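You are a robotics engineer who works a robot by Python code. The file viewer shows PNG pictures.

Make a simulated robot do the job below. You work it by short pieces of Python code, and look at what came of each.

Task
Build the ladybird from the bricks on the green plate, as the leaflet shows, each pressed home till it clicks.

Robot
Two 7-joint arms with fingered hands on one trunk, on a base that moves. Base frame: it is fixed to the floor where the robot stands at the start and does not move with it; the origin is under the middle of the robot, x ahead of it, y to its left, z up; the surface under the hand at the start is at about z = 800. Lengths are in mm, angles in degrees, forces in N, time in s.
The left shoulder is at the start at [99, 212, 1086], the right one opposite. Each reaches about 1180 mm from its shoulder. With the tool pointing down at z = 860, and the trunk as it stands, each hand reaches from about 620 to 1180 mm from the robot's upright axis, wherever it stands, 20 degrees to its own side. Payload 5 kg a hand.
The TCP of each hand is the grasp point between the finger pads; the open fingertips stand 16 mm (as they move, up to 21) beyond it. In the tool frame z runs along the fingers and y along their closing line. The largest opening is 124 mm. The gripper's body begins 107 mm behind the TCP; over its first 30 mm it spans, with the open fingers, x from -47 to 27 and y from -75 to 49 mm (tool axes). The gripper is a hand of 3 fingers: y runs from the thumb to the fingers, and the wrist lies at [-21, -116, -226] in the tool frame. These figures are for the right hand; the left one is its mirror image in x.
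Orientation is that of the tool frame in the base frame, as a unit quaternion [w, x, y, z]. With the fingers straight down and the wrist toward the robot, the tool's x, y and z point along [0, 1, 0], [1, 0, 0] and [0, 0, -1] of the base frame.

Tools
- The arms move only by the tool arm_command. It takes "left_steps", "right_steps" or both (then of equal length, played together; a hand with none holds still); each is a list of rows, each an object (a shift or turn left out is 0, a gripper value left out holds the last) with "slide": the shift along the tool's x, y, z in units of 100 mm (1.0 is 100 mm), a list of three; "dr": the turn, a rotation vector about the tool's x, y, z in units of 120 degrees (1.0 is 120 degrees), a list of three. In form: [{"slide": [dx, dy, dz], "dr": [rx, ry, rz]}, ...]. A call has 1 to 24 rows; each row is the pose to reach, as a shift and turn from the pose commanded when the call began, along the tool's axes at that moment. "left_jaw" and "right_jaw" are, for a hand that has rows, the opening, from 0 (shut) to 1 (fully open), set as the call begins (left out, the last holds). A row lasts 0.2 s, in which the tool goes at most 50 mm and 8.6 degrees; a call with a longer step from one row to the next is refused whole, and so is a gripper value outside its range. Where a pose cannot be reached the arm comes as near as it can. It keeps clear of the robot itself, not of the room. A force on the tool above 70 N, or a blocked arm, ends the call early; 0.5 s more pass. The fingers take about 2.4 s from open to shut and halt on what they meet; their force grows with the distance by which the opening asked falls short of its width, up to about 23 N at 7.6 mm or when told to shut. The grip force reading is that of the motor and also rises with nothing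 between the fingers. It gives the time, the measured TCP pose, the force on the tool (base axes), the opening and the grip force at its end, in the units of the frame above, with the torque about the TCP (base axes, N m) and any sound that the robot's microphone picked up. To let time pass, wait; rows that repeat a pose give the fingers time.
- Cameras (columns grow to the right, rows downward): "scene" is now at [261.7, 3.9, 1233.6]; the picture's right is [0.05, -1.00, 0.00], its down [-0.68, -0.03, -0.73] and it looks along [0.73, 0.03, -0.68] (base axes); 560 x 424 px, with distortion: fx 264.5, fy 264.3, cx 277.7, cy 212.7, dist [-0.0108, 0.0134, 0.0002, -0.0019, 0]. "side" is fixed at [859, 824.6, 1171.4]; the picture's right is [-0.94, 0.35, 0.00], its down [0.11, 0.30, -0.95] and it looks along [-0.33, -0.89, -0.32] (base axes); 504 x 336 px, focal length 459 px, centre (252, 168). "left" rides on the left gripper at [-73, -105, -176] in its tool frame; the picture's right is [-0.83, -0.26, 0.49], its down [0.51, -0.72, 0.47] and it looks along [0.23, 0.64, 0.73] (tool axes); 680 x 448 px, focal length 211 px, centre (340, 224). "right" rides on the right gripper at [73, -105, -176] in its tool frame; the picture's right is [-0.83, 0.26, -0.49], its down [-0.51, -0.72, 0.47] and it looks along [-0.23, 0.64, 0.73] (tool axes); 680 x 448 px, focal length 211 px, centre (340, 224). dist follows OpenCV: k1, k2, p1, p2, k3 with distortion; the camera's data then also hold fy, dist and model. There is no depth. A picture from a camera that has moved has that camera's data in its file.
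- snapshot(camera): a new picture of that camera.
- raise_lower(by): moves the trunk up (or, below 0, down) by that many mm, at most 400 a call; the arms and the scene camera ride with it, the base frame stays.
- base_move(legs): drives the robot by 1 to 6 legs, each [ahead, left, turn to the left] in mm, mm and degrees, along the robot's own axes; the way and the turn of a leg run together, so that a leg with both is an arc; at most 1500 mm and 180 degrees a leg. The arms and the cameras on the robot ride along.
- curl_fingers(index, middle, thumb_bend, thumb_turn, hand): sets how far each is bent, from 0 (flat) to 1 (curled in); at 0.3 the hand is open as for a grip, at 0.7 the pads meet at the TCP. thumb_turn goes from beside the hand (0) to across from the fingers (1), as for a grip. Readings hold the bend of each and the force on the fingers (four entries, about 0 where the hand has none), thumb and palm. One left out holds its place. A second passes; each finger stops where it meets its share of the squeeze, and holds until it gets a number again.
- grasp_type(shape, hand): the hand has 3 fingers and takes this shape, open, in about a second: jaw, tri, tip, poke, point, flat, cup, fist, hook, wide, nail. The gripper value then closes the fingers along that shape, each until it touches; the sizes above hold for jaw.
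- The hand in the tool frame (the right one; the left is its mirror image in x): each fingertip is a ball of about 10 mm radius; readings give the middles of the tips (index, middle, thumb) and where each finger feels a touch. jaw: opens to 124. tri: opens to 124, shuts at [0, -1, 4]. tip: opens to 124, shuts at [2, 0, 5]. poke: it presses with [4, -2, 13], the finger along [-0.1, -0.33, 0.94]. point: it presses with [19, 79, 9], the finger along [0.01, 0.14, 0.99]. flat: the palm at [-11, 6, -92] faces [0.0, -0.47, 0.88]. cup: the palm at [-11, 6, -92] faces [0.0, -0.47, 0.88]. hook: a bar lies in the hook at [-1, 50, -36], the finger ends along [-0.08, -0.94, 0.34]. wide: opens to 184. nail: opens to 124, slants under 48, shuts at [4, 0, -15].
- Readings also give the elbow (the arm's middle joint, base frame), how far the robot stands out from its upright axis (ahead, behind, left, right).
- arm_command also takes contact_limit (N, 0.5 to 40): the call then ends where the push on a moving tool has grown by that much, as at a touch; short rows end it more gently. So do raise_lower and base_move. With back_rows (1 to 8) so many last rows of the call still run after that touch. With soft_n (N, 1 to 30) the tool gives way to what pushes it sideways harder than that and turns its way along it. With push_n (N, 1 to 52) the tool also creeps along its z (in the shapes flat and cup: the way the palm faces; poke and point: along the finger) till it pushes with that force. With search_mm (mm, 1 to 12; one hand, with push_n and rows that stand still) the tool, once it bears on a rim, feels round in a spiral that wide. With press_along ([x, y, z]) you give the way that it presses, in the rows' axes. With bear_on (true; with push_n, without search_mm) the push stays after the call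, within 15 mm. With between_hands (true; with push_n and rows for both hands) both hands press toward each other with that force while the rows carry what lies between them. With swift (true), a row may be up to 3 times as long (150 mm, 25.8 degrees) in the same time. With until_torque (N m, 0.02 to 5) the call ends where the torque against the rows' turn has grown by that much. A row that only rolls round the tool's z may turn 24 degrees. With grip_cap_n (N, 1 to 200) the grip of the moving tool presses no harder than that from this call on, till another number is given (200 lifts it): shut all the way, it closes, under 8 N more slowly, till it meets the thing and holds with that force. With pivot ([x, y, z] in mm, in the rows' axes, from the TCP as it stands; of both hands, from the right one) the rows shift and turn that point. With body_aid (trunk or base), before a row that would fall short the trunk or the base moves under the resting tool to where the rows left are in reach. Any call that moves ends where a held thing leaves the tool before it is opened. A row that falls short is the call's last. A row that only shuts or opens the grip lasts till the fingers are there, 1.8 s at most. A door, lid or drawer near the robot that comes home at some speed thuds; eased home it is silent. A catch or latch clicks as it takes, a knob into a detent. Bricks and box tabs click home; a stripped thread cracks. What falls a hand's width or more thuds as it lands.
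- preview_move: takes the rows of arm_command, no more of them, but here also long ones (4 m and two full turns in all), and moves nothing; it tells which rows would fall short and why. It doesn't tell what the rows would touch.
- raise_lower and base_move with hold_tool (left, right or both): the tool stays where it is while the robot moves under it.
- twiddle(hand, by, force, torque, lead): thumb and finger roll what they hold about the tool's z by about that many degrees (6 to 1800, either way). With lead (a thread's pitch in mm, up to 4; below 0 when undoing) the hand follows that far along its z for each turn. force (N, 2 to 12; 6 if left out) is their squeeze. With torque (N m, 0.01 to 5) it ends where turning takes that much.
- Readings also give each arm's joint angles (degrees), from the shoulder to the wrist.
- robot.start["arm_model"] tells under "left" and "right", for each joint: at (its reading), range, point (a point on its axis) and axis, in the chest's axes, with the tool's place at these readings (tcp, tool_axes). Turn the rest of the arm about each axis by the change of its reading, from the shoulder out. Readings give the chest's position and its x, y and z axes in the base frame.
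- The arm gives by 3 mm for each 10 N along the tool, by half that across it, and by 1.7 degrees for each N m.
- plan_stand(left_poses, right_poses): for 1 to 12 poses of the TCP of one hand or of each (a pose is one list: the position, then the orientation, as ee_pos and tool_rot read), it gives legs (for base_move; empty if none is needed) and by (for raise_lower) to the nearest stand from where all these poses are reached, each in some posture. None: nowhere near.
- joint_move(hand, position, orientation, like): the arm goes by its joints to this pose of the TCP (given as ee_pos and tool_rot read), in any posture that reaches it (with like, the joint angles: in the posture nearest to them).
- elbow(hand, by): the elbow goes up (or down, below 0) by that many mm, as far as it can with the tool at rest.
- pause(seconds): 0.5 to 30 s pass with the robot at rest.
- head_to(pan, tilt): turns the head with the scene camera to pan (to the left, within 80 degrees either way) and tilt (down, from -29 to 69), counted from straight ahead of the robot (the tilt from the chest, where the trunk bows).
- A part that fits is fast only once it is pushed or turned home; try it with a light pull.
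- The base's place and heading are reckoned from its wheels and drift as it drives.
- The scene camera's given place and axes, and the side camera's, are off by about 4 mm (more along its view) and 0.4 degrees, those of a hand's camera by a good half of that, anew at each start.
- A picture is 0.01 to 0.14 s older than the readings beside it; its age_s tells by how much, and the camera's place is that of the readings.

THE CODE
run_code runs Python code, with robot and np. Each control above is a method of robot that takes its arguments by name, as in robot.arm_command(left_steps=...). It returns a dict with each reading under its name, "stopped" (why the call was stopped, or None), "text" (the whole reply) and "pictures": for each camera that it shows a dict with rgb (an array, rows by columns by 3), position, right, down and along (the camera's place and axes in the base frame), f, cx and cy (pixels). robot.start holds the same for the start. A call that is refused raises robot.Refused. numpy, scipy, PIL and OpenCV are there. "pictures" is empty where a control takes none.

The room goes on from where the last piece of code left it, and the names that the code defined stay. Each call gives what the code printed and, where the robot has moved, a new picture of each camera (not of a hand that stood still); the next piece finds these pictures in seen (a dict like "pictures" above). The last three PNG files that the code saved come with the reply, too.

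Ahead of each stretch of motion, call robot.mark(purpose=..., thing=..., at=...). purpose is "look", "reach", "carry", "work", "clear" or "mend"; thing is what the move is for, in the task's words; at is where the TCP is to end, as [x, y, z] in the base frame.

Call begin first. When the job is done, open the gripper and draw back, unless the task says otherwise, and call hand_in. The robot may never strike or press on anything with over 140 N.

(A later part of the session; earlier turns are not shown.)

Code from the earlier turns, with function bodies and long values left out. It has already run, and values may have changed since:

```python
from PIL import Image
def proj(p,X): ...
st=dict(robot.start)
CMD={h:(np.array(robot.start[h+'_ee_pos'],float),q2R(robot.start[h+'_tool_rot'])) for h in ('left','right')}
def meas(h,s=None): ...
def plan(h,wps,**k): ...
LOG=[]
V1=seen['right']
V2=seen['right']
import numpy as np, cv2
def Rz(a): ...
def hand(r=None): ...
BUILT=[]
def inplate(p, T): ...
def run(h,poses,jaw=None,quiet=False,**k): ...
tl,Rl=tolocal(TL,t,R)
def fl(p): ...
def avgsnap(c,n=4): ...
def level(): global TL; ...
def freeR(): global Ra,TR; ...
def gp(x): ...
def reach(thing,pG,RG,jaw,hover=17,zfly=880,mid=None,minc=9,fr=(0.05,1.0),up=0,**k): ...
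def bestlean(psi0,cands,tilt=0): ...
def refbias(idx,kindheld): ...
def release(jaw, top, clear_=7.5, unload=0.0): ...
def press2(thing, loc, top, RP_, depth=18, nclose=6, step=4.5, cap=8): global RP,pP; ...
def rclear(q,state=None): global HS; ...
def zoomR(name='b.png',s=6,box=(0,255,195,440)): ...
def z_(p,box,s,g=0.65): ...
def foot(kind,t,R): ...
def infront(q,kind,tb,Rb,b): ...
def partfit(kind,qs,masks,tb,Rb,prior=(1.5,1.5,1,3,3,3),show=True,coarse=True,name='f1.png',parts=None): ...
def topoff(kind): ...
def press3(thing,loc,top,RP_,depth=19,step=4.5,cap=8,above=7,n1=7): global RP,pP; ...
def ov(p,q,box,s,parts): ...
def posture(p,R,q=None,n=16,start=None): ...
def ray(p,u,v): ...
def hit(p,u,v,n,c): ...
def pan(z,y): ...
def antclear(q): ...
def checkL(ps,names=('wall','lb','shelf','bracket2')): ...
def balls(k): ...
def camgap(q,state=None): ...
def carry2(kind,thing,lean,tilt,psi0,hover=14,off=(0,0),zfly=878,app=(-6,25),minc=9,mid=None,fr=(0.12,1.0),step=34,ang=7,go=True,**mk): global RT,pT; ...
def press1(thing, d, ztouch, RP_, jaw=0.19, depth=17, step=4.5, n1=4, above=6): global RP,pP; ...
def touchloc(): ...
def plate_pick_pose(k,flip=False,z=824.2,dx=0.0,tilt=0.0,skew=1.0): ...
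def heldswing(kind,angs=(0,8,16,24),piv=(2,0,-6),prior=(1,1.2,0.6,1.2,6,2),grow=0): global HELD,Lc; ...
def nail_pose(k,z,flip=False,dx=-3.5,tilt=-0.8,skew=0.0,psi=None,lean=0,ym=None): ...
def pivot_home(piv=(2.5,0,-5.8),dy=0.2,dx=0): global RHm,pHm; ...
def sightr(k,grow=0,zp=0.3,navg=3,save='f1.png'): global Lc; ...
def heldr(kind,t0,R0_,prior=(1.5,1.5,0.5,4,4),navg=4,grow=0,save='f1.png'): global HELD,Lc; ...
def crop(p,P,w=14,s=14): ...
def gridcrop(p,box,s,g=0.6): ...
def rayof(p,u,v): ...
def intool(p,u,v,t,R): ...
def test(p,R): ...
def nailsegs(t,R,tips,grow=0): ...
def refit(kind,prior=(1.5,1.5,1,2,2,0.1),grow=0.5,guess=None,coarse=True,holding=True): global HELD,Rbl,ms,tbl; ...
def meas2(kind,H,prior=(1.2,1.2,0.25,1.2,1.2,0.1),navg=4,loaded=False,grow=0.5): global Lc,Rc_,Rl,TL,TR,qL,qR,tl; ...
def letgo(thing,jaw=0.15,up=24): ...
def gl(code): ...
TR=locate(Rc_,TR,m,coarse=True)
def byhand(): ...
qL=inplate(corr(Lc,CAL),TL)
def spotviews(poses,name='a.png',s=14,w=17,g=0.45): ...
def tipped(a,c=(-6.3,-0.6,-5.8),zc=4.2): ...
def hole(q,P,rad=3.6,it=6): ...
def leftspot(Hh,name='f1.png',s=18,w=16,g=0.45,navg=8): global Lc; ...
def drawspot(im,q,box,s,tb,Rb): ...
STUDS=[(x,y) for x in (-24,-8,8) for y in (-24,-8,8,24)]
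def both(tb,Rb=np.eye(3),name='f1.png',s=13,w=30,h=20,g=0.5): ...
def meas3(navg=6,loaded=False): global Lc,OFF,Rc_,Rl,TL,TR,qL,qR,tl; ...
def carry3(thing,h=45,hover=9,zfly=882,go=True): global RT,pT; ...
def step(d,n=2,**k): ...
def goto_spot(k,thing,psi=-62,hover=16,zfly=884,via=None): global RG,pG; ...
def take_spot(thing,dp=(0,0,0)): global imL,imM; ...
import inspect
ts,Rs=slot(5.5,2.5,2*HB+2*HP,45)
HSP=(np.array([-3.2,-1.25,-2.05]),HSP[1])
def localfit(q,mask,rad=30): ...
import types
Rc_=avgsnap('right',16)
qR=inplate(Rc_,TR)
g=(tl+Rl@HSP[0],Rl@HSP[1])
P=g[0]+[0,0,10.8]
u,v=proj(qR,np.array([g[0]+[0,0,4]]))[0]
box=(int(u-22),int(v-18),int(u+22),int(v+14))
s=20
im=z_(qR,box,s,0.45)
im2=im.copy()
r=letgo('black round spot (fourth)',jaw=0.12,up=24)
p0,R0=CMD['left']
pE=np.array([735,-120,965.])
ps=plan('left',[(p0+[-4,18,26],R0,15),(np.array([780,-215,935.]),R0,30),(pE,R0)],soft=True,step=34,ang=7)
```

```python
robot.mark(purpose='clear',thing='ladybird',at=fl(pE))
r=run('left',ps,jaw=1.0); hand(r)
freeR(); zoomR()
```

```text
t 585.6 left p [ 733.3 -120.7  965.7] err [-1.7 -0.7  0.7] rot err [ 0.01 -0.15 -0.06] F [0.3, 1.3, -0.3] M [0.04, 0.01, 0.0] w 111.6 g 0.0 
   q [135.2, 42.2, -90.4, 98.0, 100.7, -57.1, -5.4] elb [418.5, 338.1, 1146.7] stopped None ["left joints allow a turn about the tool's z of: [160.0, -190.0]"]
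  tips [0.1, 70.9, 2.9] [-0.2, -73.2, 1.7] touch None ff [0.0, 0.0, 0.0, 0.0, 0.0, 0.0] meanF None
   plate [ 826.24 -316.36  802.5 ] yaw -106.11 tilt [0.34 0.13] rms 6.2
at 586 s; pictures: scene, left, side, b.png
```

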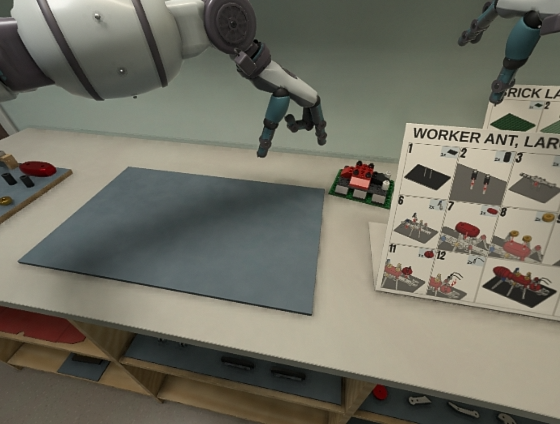

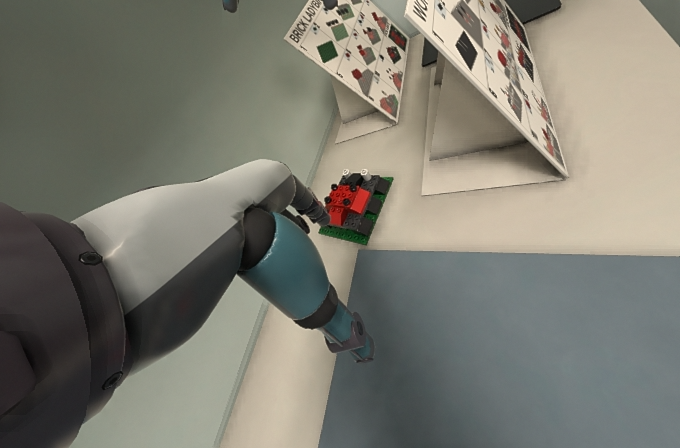

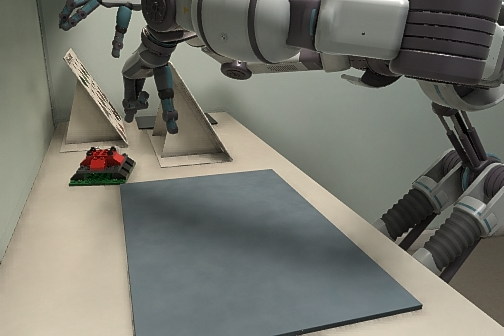

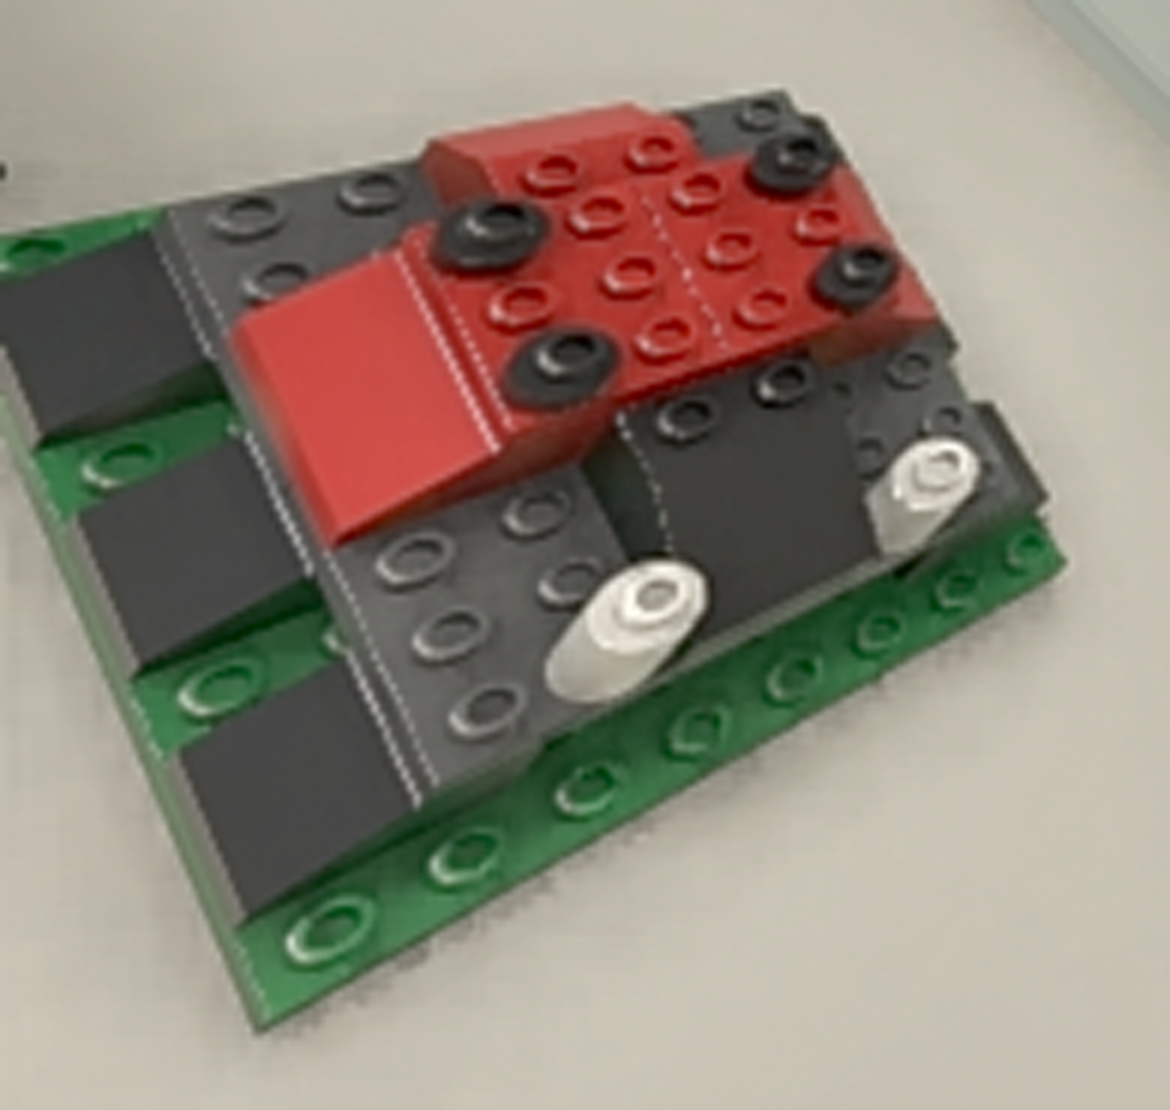

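```python
import os,glob
print(os.getcwd(),[(f,Image.open(f).size) for f in sorted(glob.glob('*.png'),key=os.path.getmtime)])
for k,t_,R_ in BUILT: print(k,np.round(t_,1),round(np.degrees(np.arctan2(R_[1,0],R_[0,0]))))
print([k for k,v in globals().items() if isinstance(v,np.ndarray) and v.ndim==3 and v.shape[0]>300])
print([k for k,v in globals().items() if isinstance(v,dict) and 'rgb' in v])
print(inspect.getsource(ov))
cl=avgsnap('left',8); cs=avgsnap('side',8); cn=avgsnap('scene',8)
a=z_(cl,(305,160,405,255),8,0.6); b=z_(cs,(60,130,150,195),10,0.6); c=z_(cn,(320,150,400,215),10,0.6)
H=max(x.shape[0] for x in (a,b,c)); Image.fromarray(np.hstack([np.pad(x,((0,H-x.shape[0]),(0,0),(0,0))) for x in (a,b,c)])).save('a.png')
```

```text
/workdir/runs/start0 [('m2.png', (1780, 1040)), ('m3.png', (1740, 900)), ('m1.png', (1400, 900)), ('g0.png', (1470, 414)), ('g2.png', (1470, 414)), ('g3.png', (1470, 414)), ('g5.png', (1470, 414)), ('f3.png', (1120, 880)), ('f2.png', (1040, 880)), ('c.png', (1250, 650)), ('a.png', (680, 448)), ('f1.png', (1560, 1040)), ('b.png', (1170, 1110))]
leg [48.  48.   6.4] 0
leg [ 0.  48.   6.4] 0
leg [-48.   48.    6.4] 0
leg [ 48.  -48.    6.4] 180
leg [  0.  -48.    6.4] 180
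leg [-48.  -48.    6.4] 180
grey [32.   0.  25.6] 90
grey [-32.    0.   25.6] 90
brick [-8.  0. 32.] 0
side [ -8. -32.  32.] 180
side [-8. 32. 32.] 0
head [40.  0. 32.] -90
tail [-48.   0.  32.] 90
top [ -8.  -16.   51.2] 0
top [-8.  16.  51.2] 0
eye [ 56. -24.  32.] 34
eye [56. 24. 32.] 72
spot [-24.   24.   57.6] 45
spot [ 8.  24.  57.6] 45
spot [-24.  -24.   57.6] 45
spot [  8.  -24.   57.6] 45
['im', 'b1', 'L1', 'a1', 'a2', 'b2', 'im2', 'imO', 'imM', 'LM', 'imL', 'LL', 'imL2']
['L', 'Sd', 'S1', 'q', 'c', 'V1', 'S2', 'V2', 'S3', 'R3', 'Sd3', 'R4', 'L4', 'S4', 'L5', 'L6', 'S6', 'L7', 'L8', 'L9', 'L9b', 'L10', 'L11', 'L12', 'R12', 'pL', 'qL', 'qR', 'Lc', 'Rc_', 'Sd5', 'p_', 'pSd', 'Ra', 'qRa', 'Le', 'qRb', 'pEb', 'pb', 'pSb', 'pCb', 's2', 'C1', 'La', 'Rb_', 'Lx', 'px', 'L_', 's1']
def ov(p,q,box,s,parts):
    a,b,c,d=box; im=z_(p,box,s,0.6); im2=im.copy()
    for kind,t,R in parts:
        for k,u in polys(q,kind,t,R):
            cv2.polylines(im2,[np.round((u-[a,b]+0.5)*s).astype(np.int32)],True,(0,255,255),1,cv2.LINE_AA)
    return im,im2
at 590 s; pictures: none, as the robot has not moved
```

View /workdir/runs/start0/a.png

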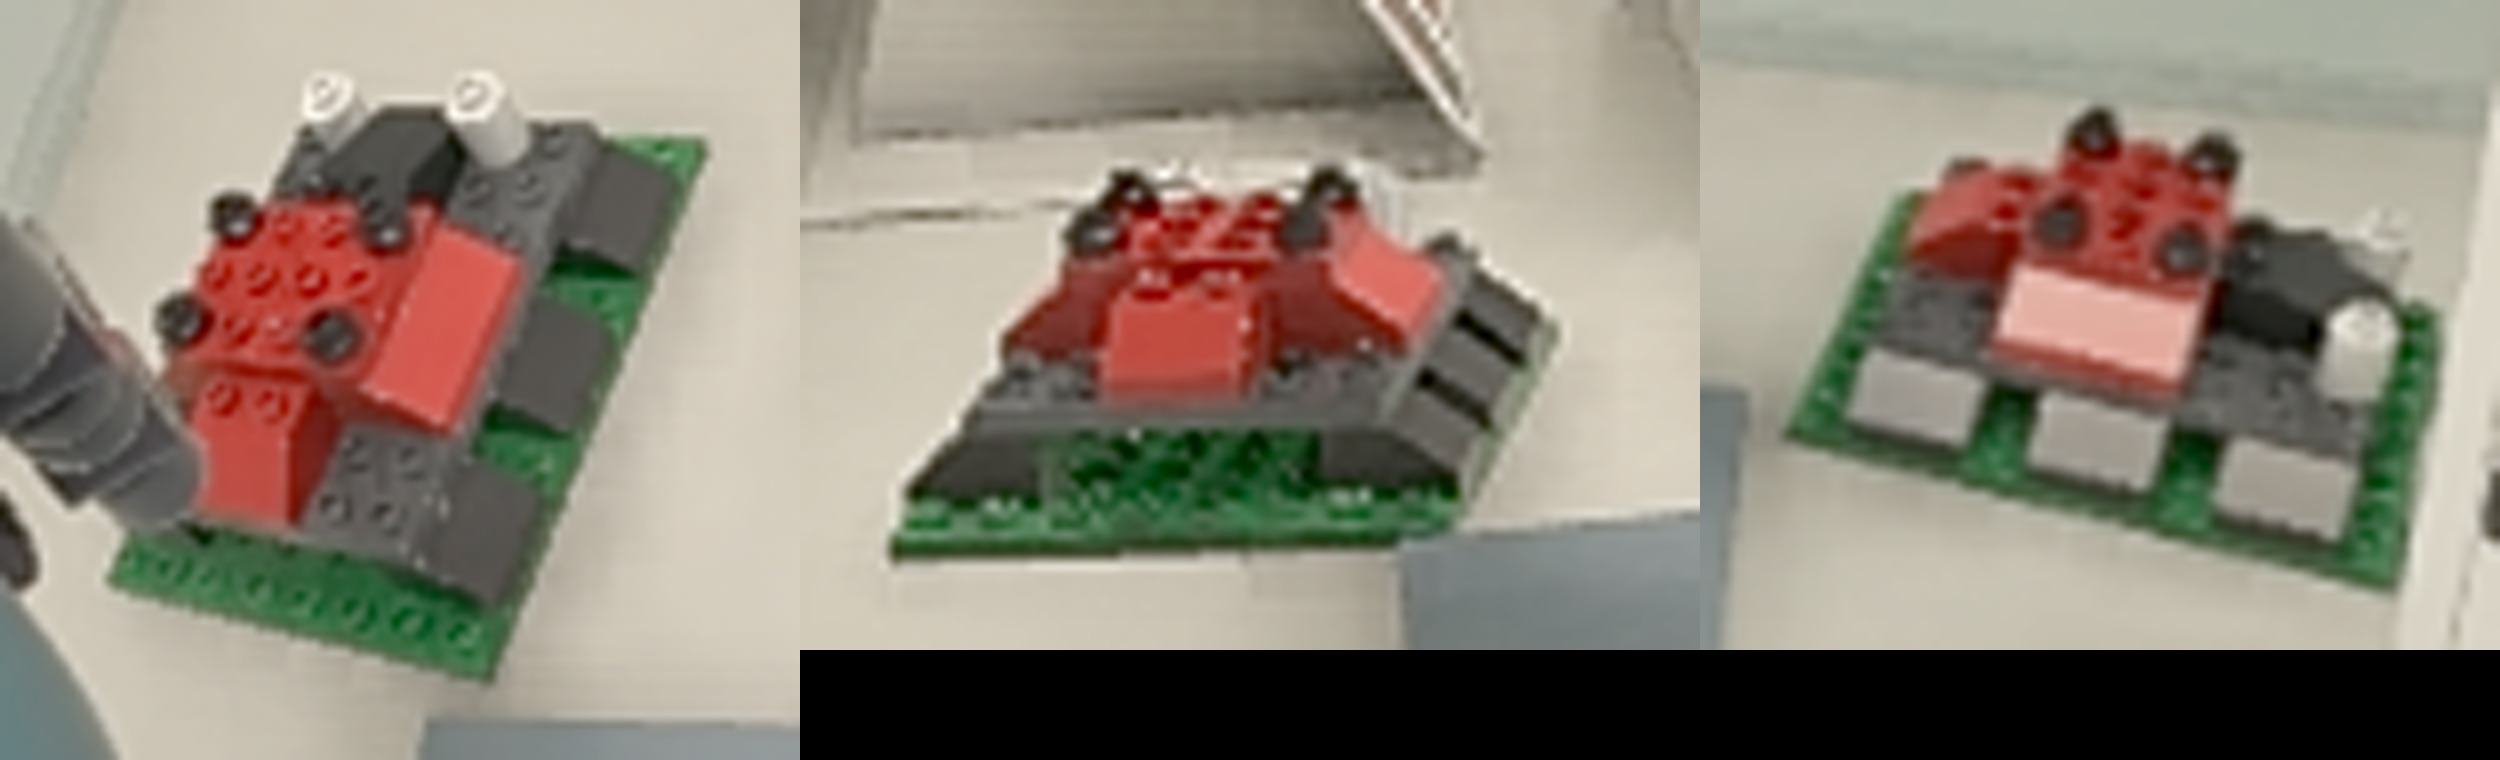

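View /workdir/runs/start0/m2.png

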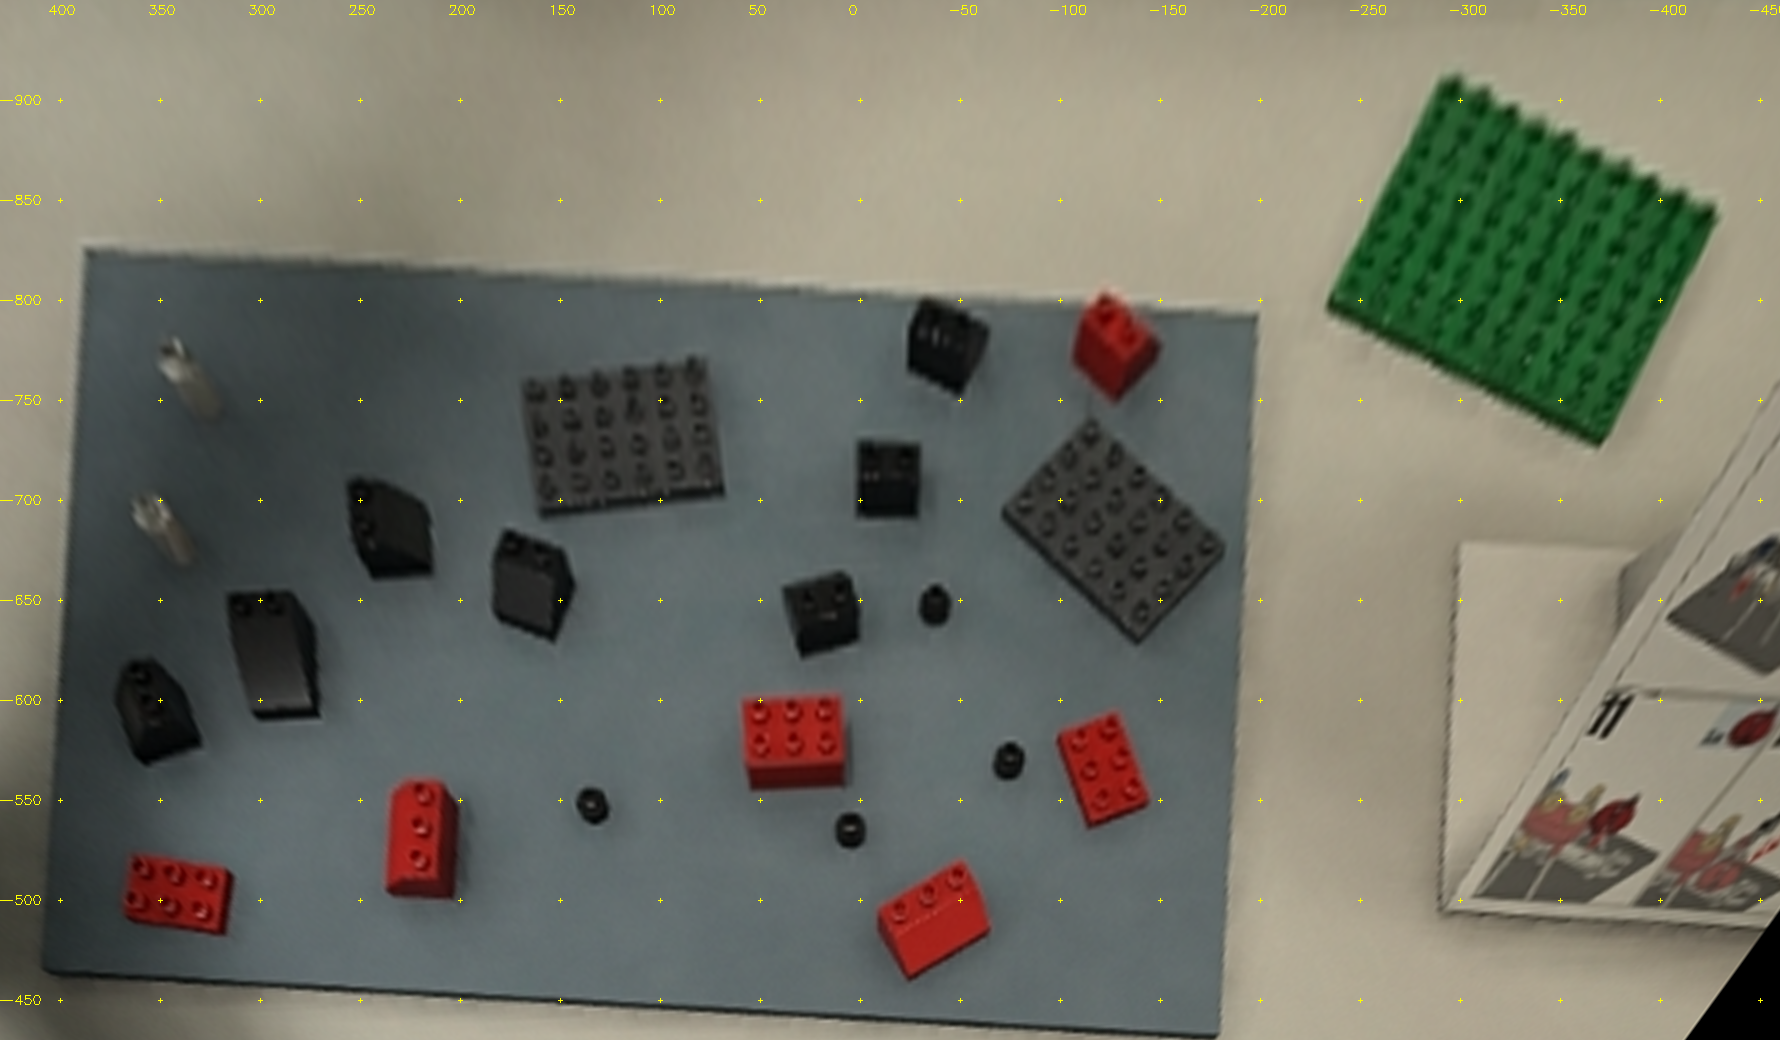

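View /workdir/runs/start0/m3.png

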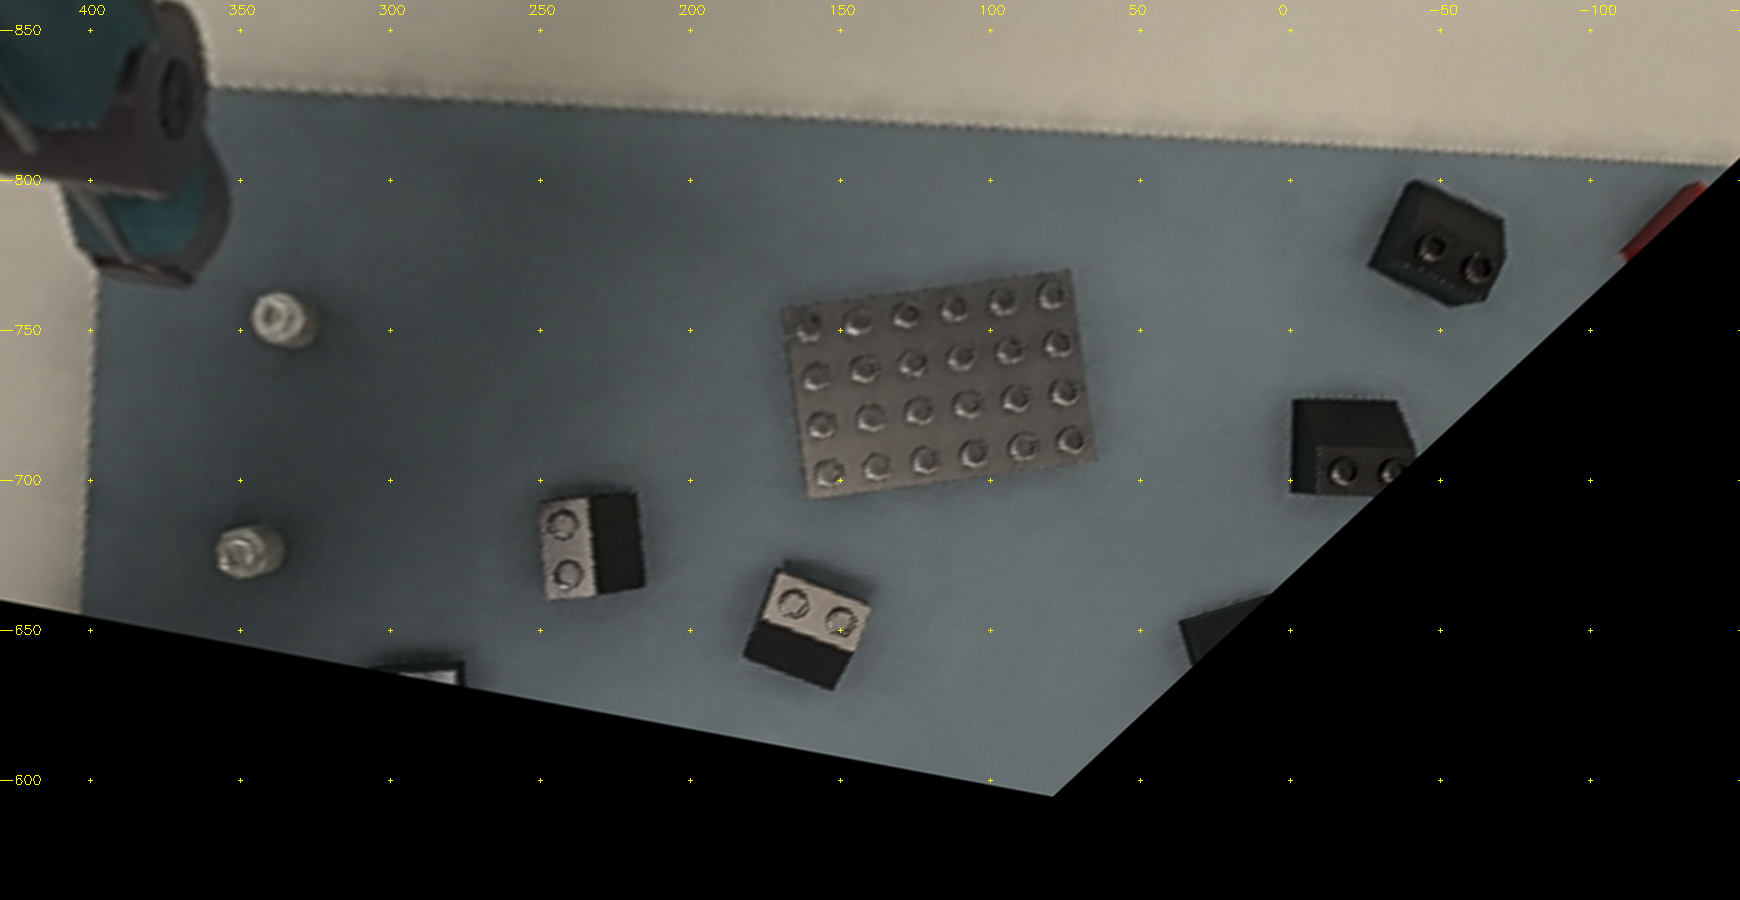

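```python
names=['V1','V2','R3','R4','R12','C1']
ims=[]
for n in names:
    im=np.asarray(globals()[n]['rgb']).astype('u1'); im=cv2.resize(im,(680,448)); im=im.copy(); cv2.putText(im,n,(5,25),0,0.8,(255,255,0),2); ims.append(im)
Image.fromarray(np.vstack([np.hstack(ims[:3]),np.hstack(ims[3:])])).save('chk.png')
```

```text
at 590 s; pictures: none, as the robot has not moved
```

View /workdir/runs/start0/chk.png

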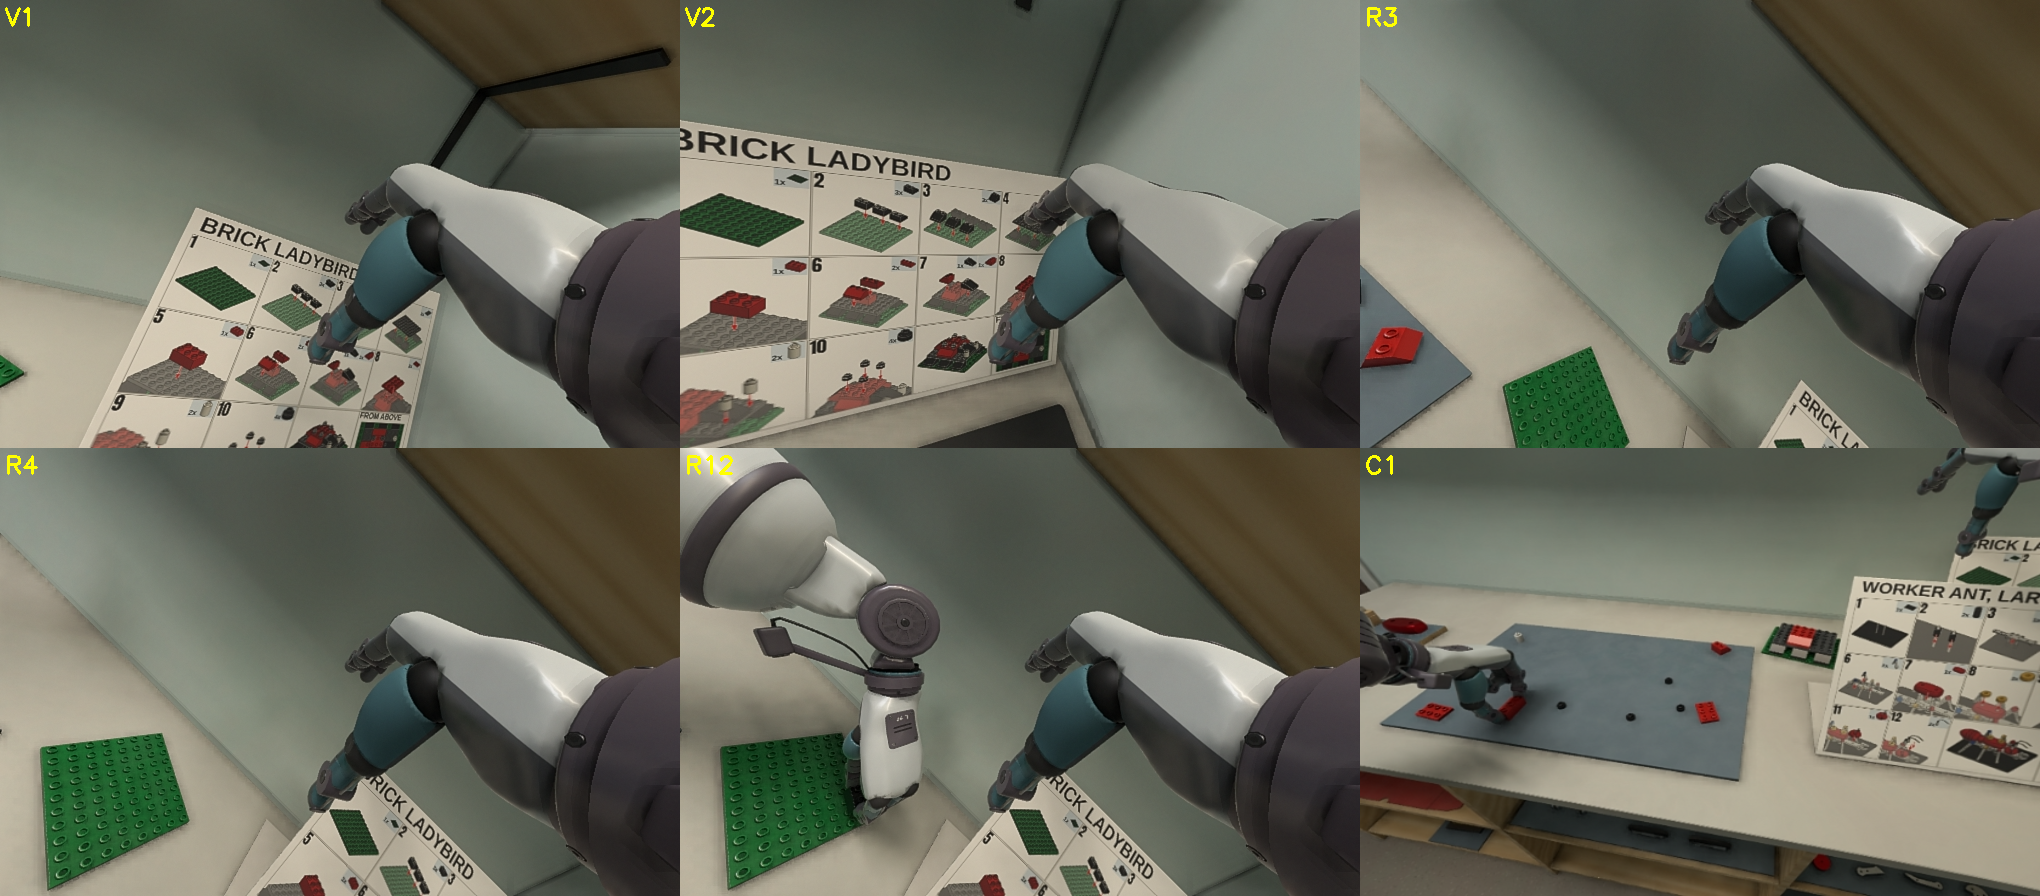

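```python
a=z_(V2,(115,315,385,425),7,0.7); b=z_(V1,(280,400,420,448),10,0.7)
W=max(a.shape[1],b.shape[1]); Image.fromarray(np.vstack([np.pad(x,((0,0),(0,W-x.shape[1]),(0,0))) for x in (a,b)])).save('chk.png')
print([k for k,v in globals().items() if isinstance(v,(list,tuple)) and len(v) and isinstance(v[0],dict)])
print(st.get('left_grip_width'),st.get('right_grip_width'),meas('left')[0],meas('right')[0])
```

```text
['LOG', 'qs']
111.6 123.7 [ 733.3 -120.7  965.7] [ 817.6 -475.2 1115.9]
at 590 s; pictures: chk.png
```

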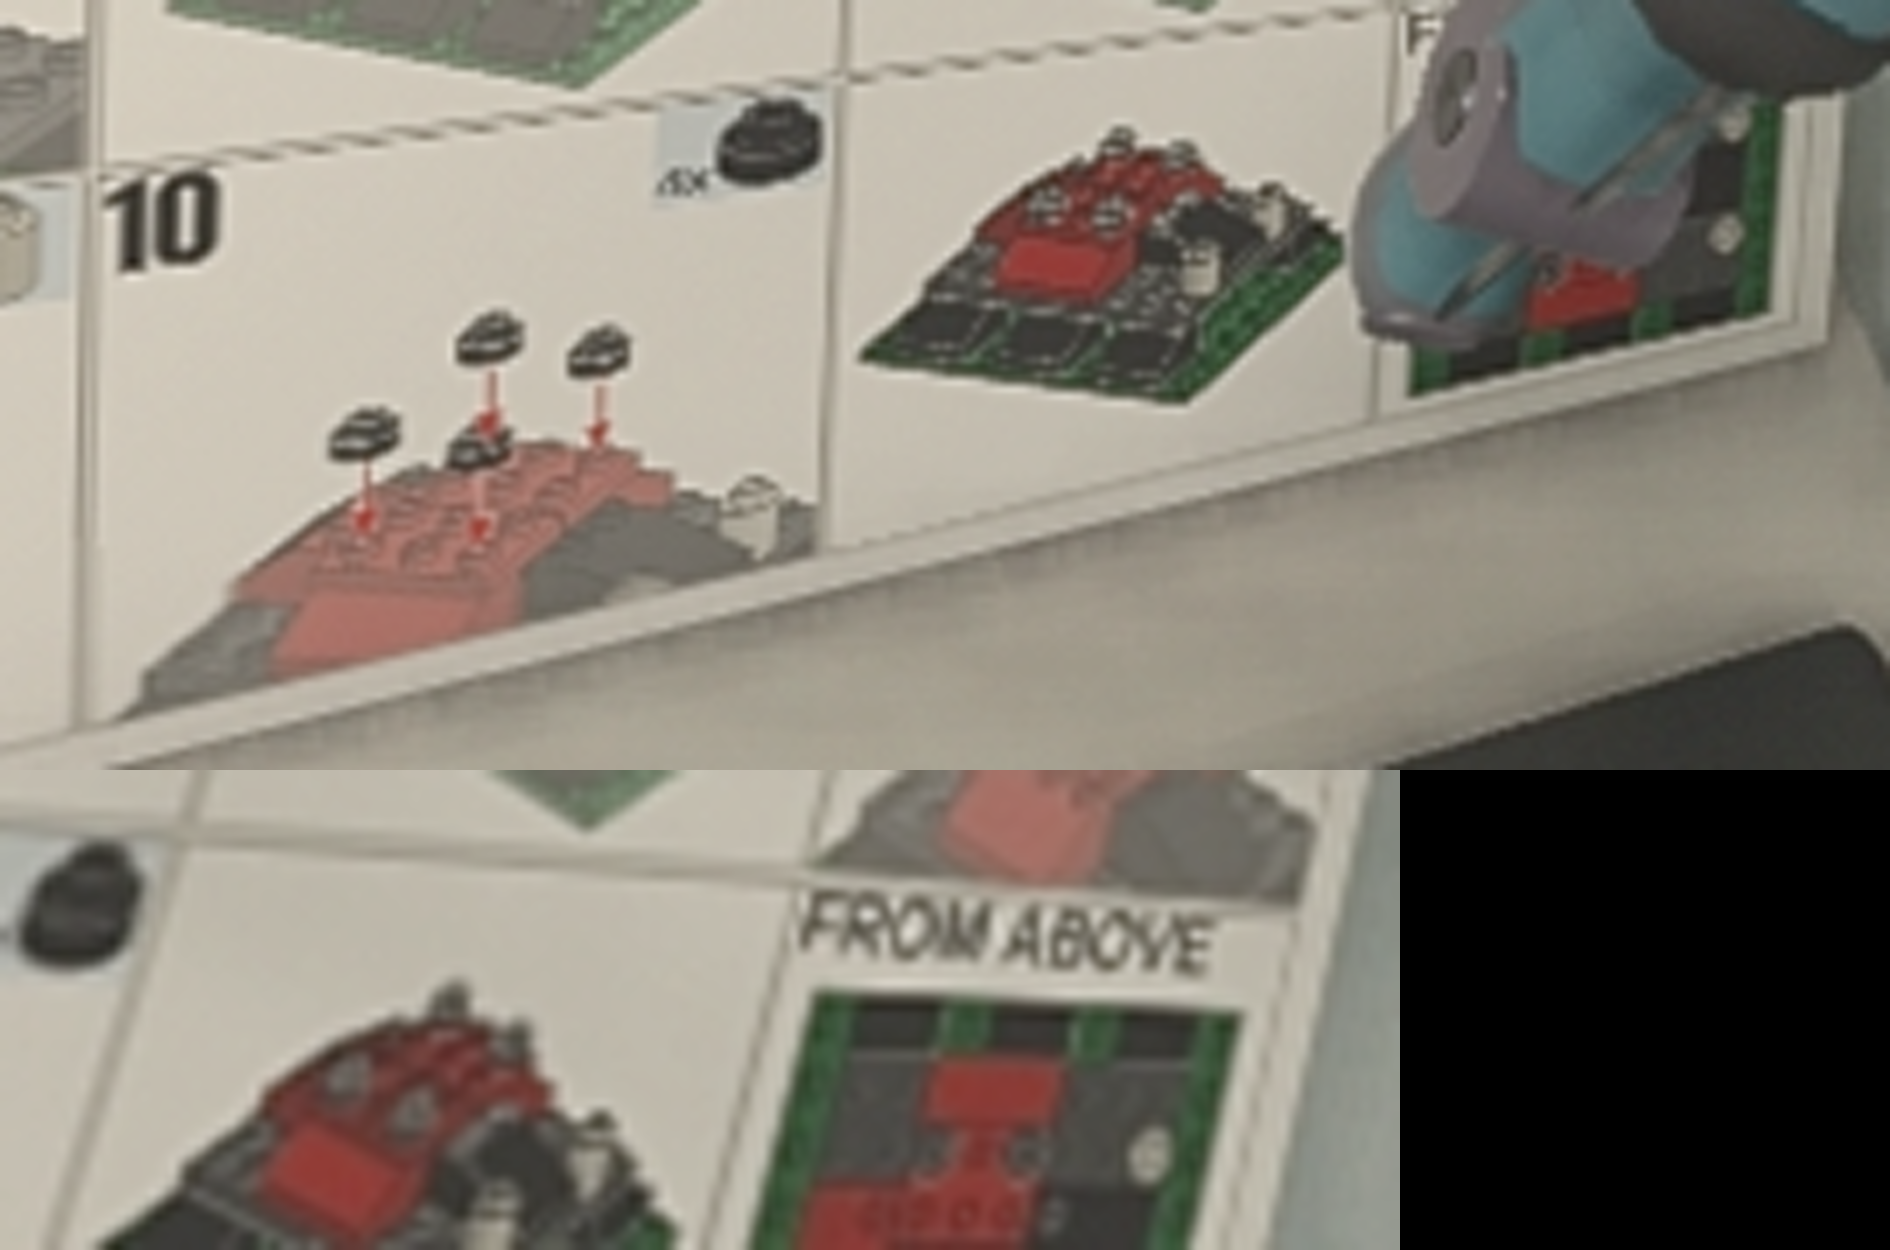

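View /workdir/runs/start0/chk.png

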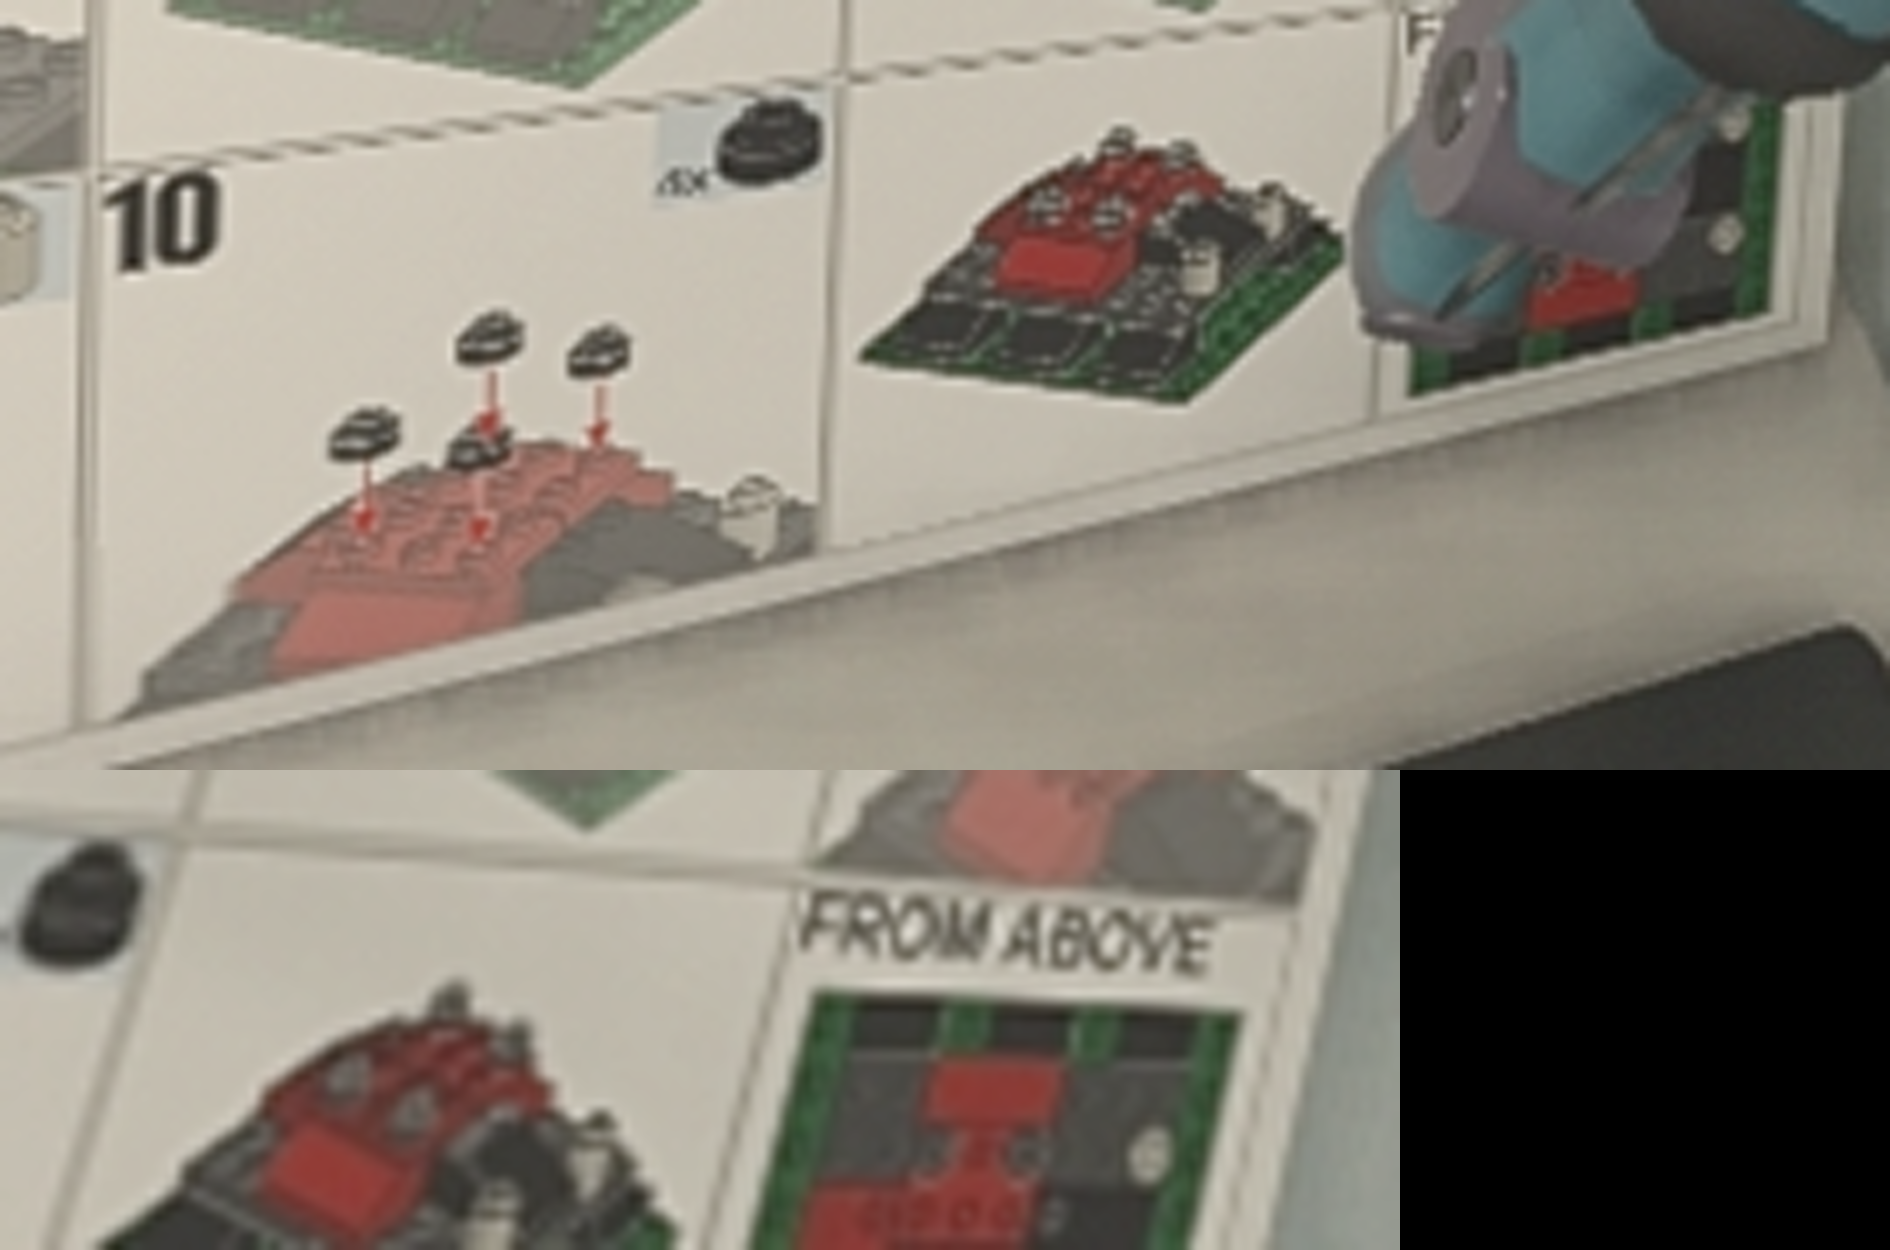

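```python
import re
n=0
for e in LOG:
    tx=e.get('text','') if isinstance(e,dict) else ''
    h=[l for l in tx.split('\n') if l.startswith('heard')]
    if h: print(e.get('time',e.get('t')),h)
Ra=avgsnap('right',6); q=inplate(Ra,TR)
a,b=ov(Ra,q,(0,260,190,430),5,[p for p in BUILT if p[0] in('spot','eye','head','top','side','tail')])
Image.fromarray(np.hstack([a,b])).save('chk.png')
```

```text
64.2 ['heard: click']
119.8 ['heard: click']
138.5 ['heard: click']
169.1 ['heard: click']
189.2 ['heard: click']
224.4 ['heard: click']
241.2 ['heard: click']
265.4 ['heard: click']
284.3 ['heard: click']
306.7 ['heard: click']
344.3 ['heard: click']
369.9 ['heard: click']
390.9 ['heard: click']
422.1 ['heard: click']
444.6 ['heard: click']
463.8 ['heard: click']
485.5 ['heard: click']
517.8 ['heard: click']
539.5 ['heard: click']
563.2 ['heard: click']
580.6 ['heard: click']
at 592 s; pictures: chk.png
```

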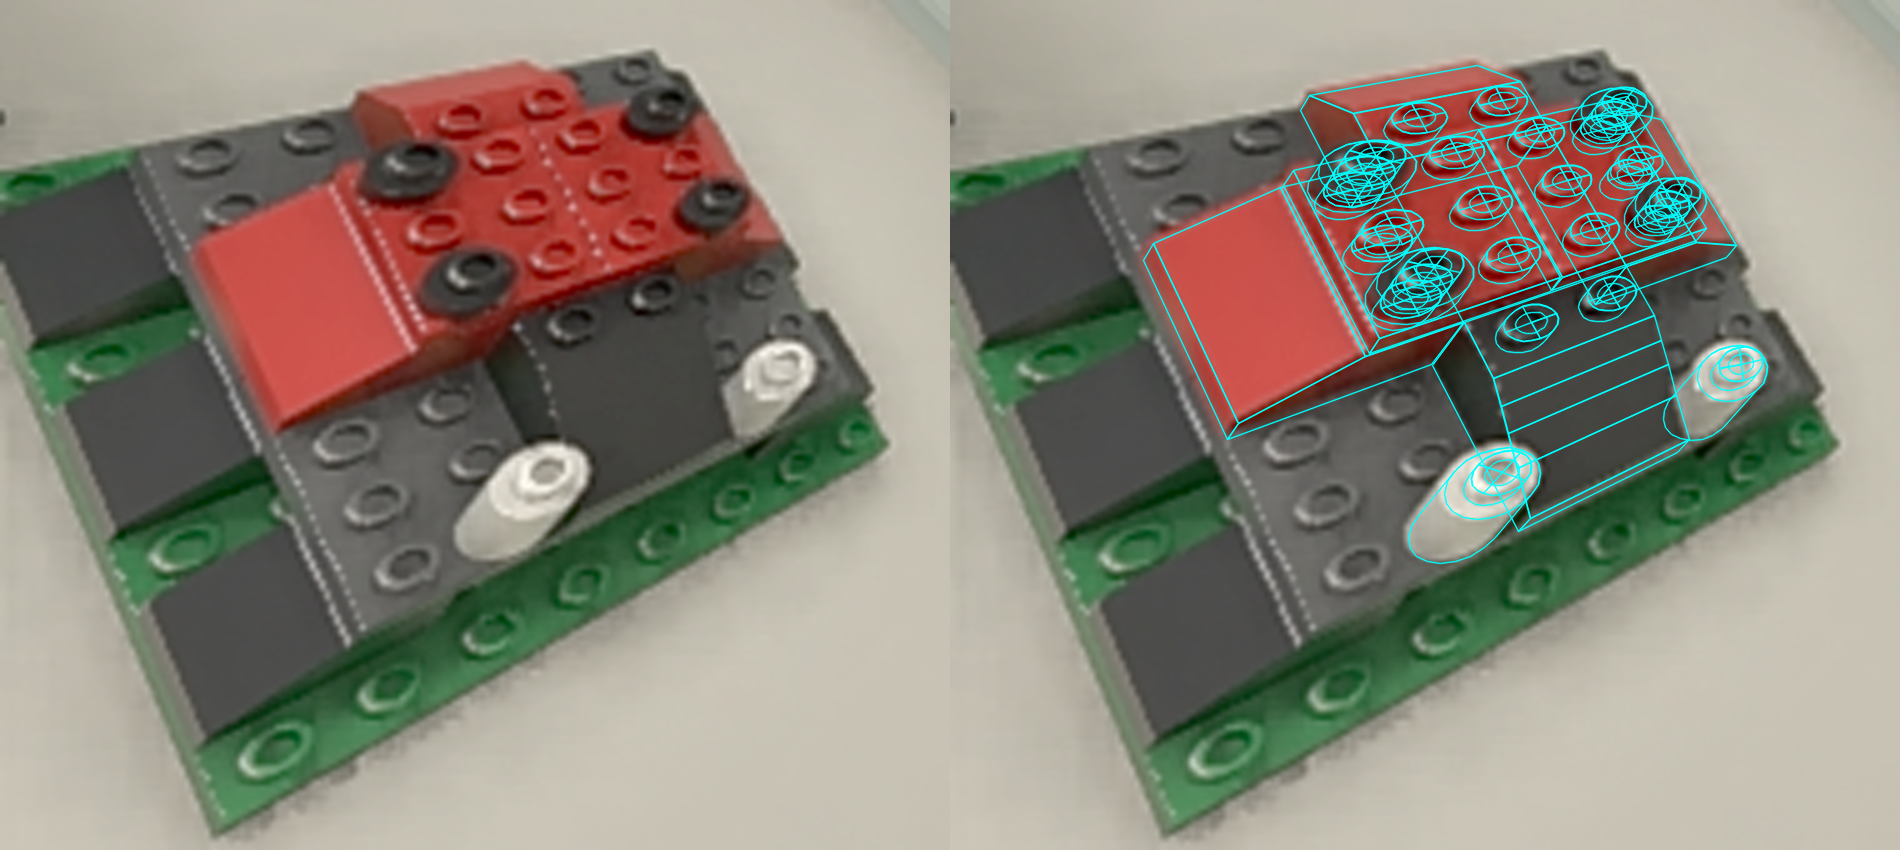

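Request:
hand_in()

```text
Handed in.
```

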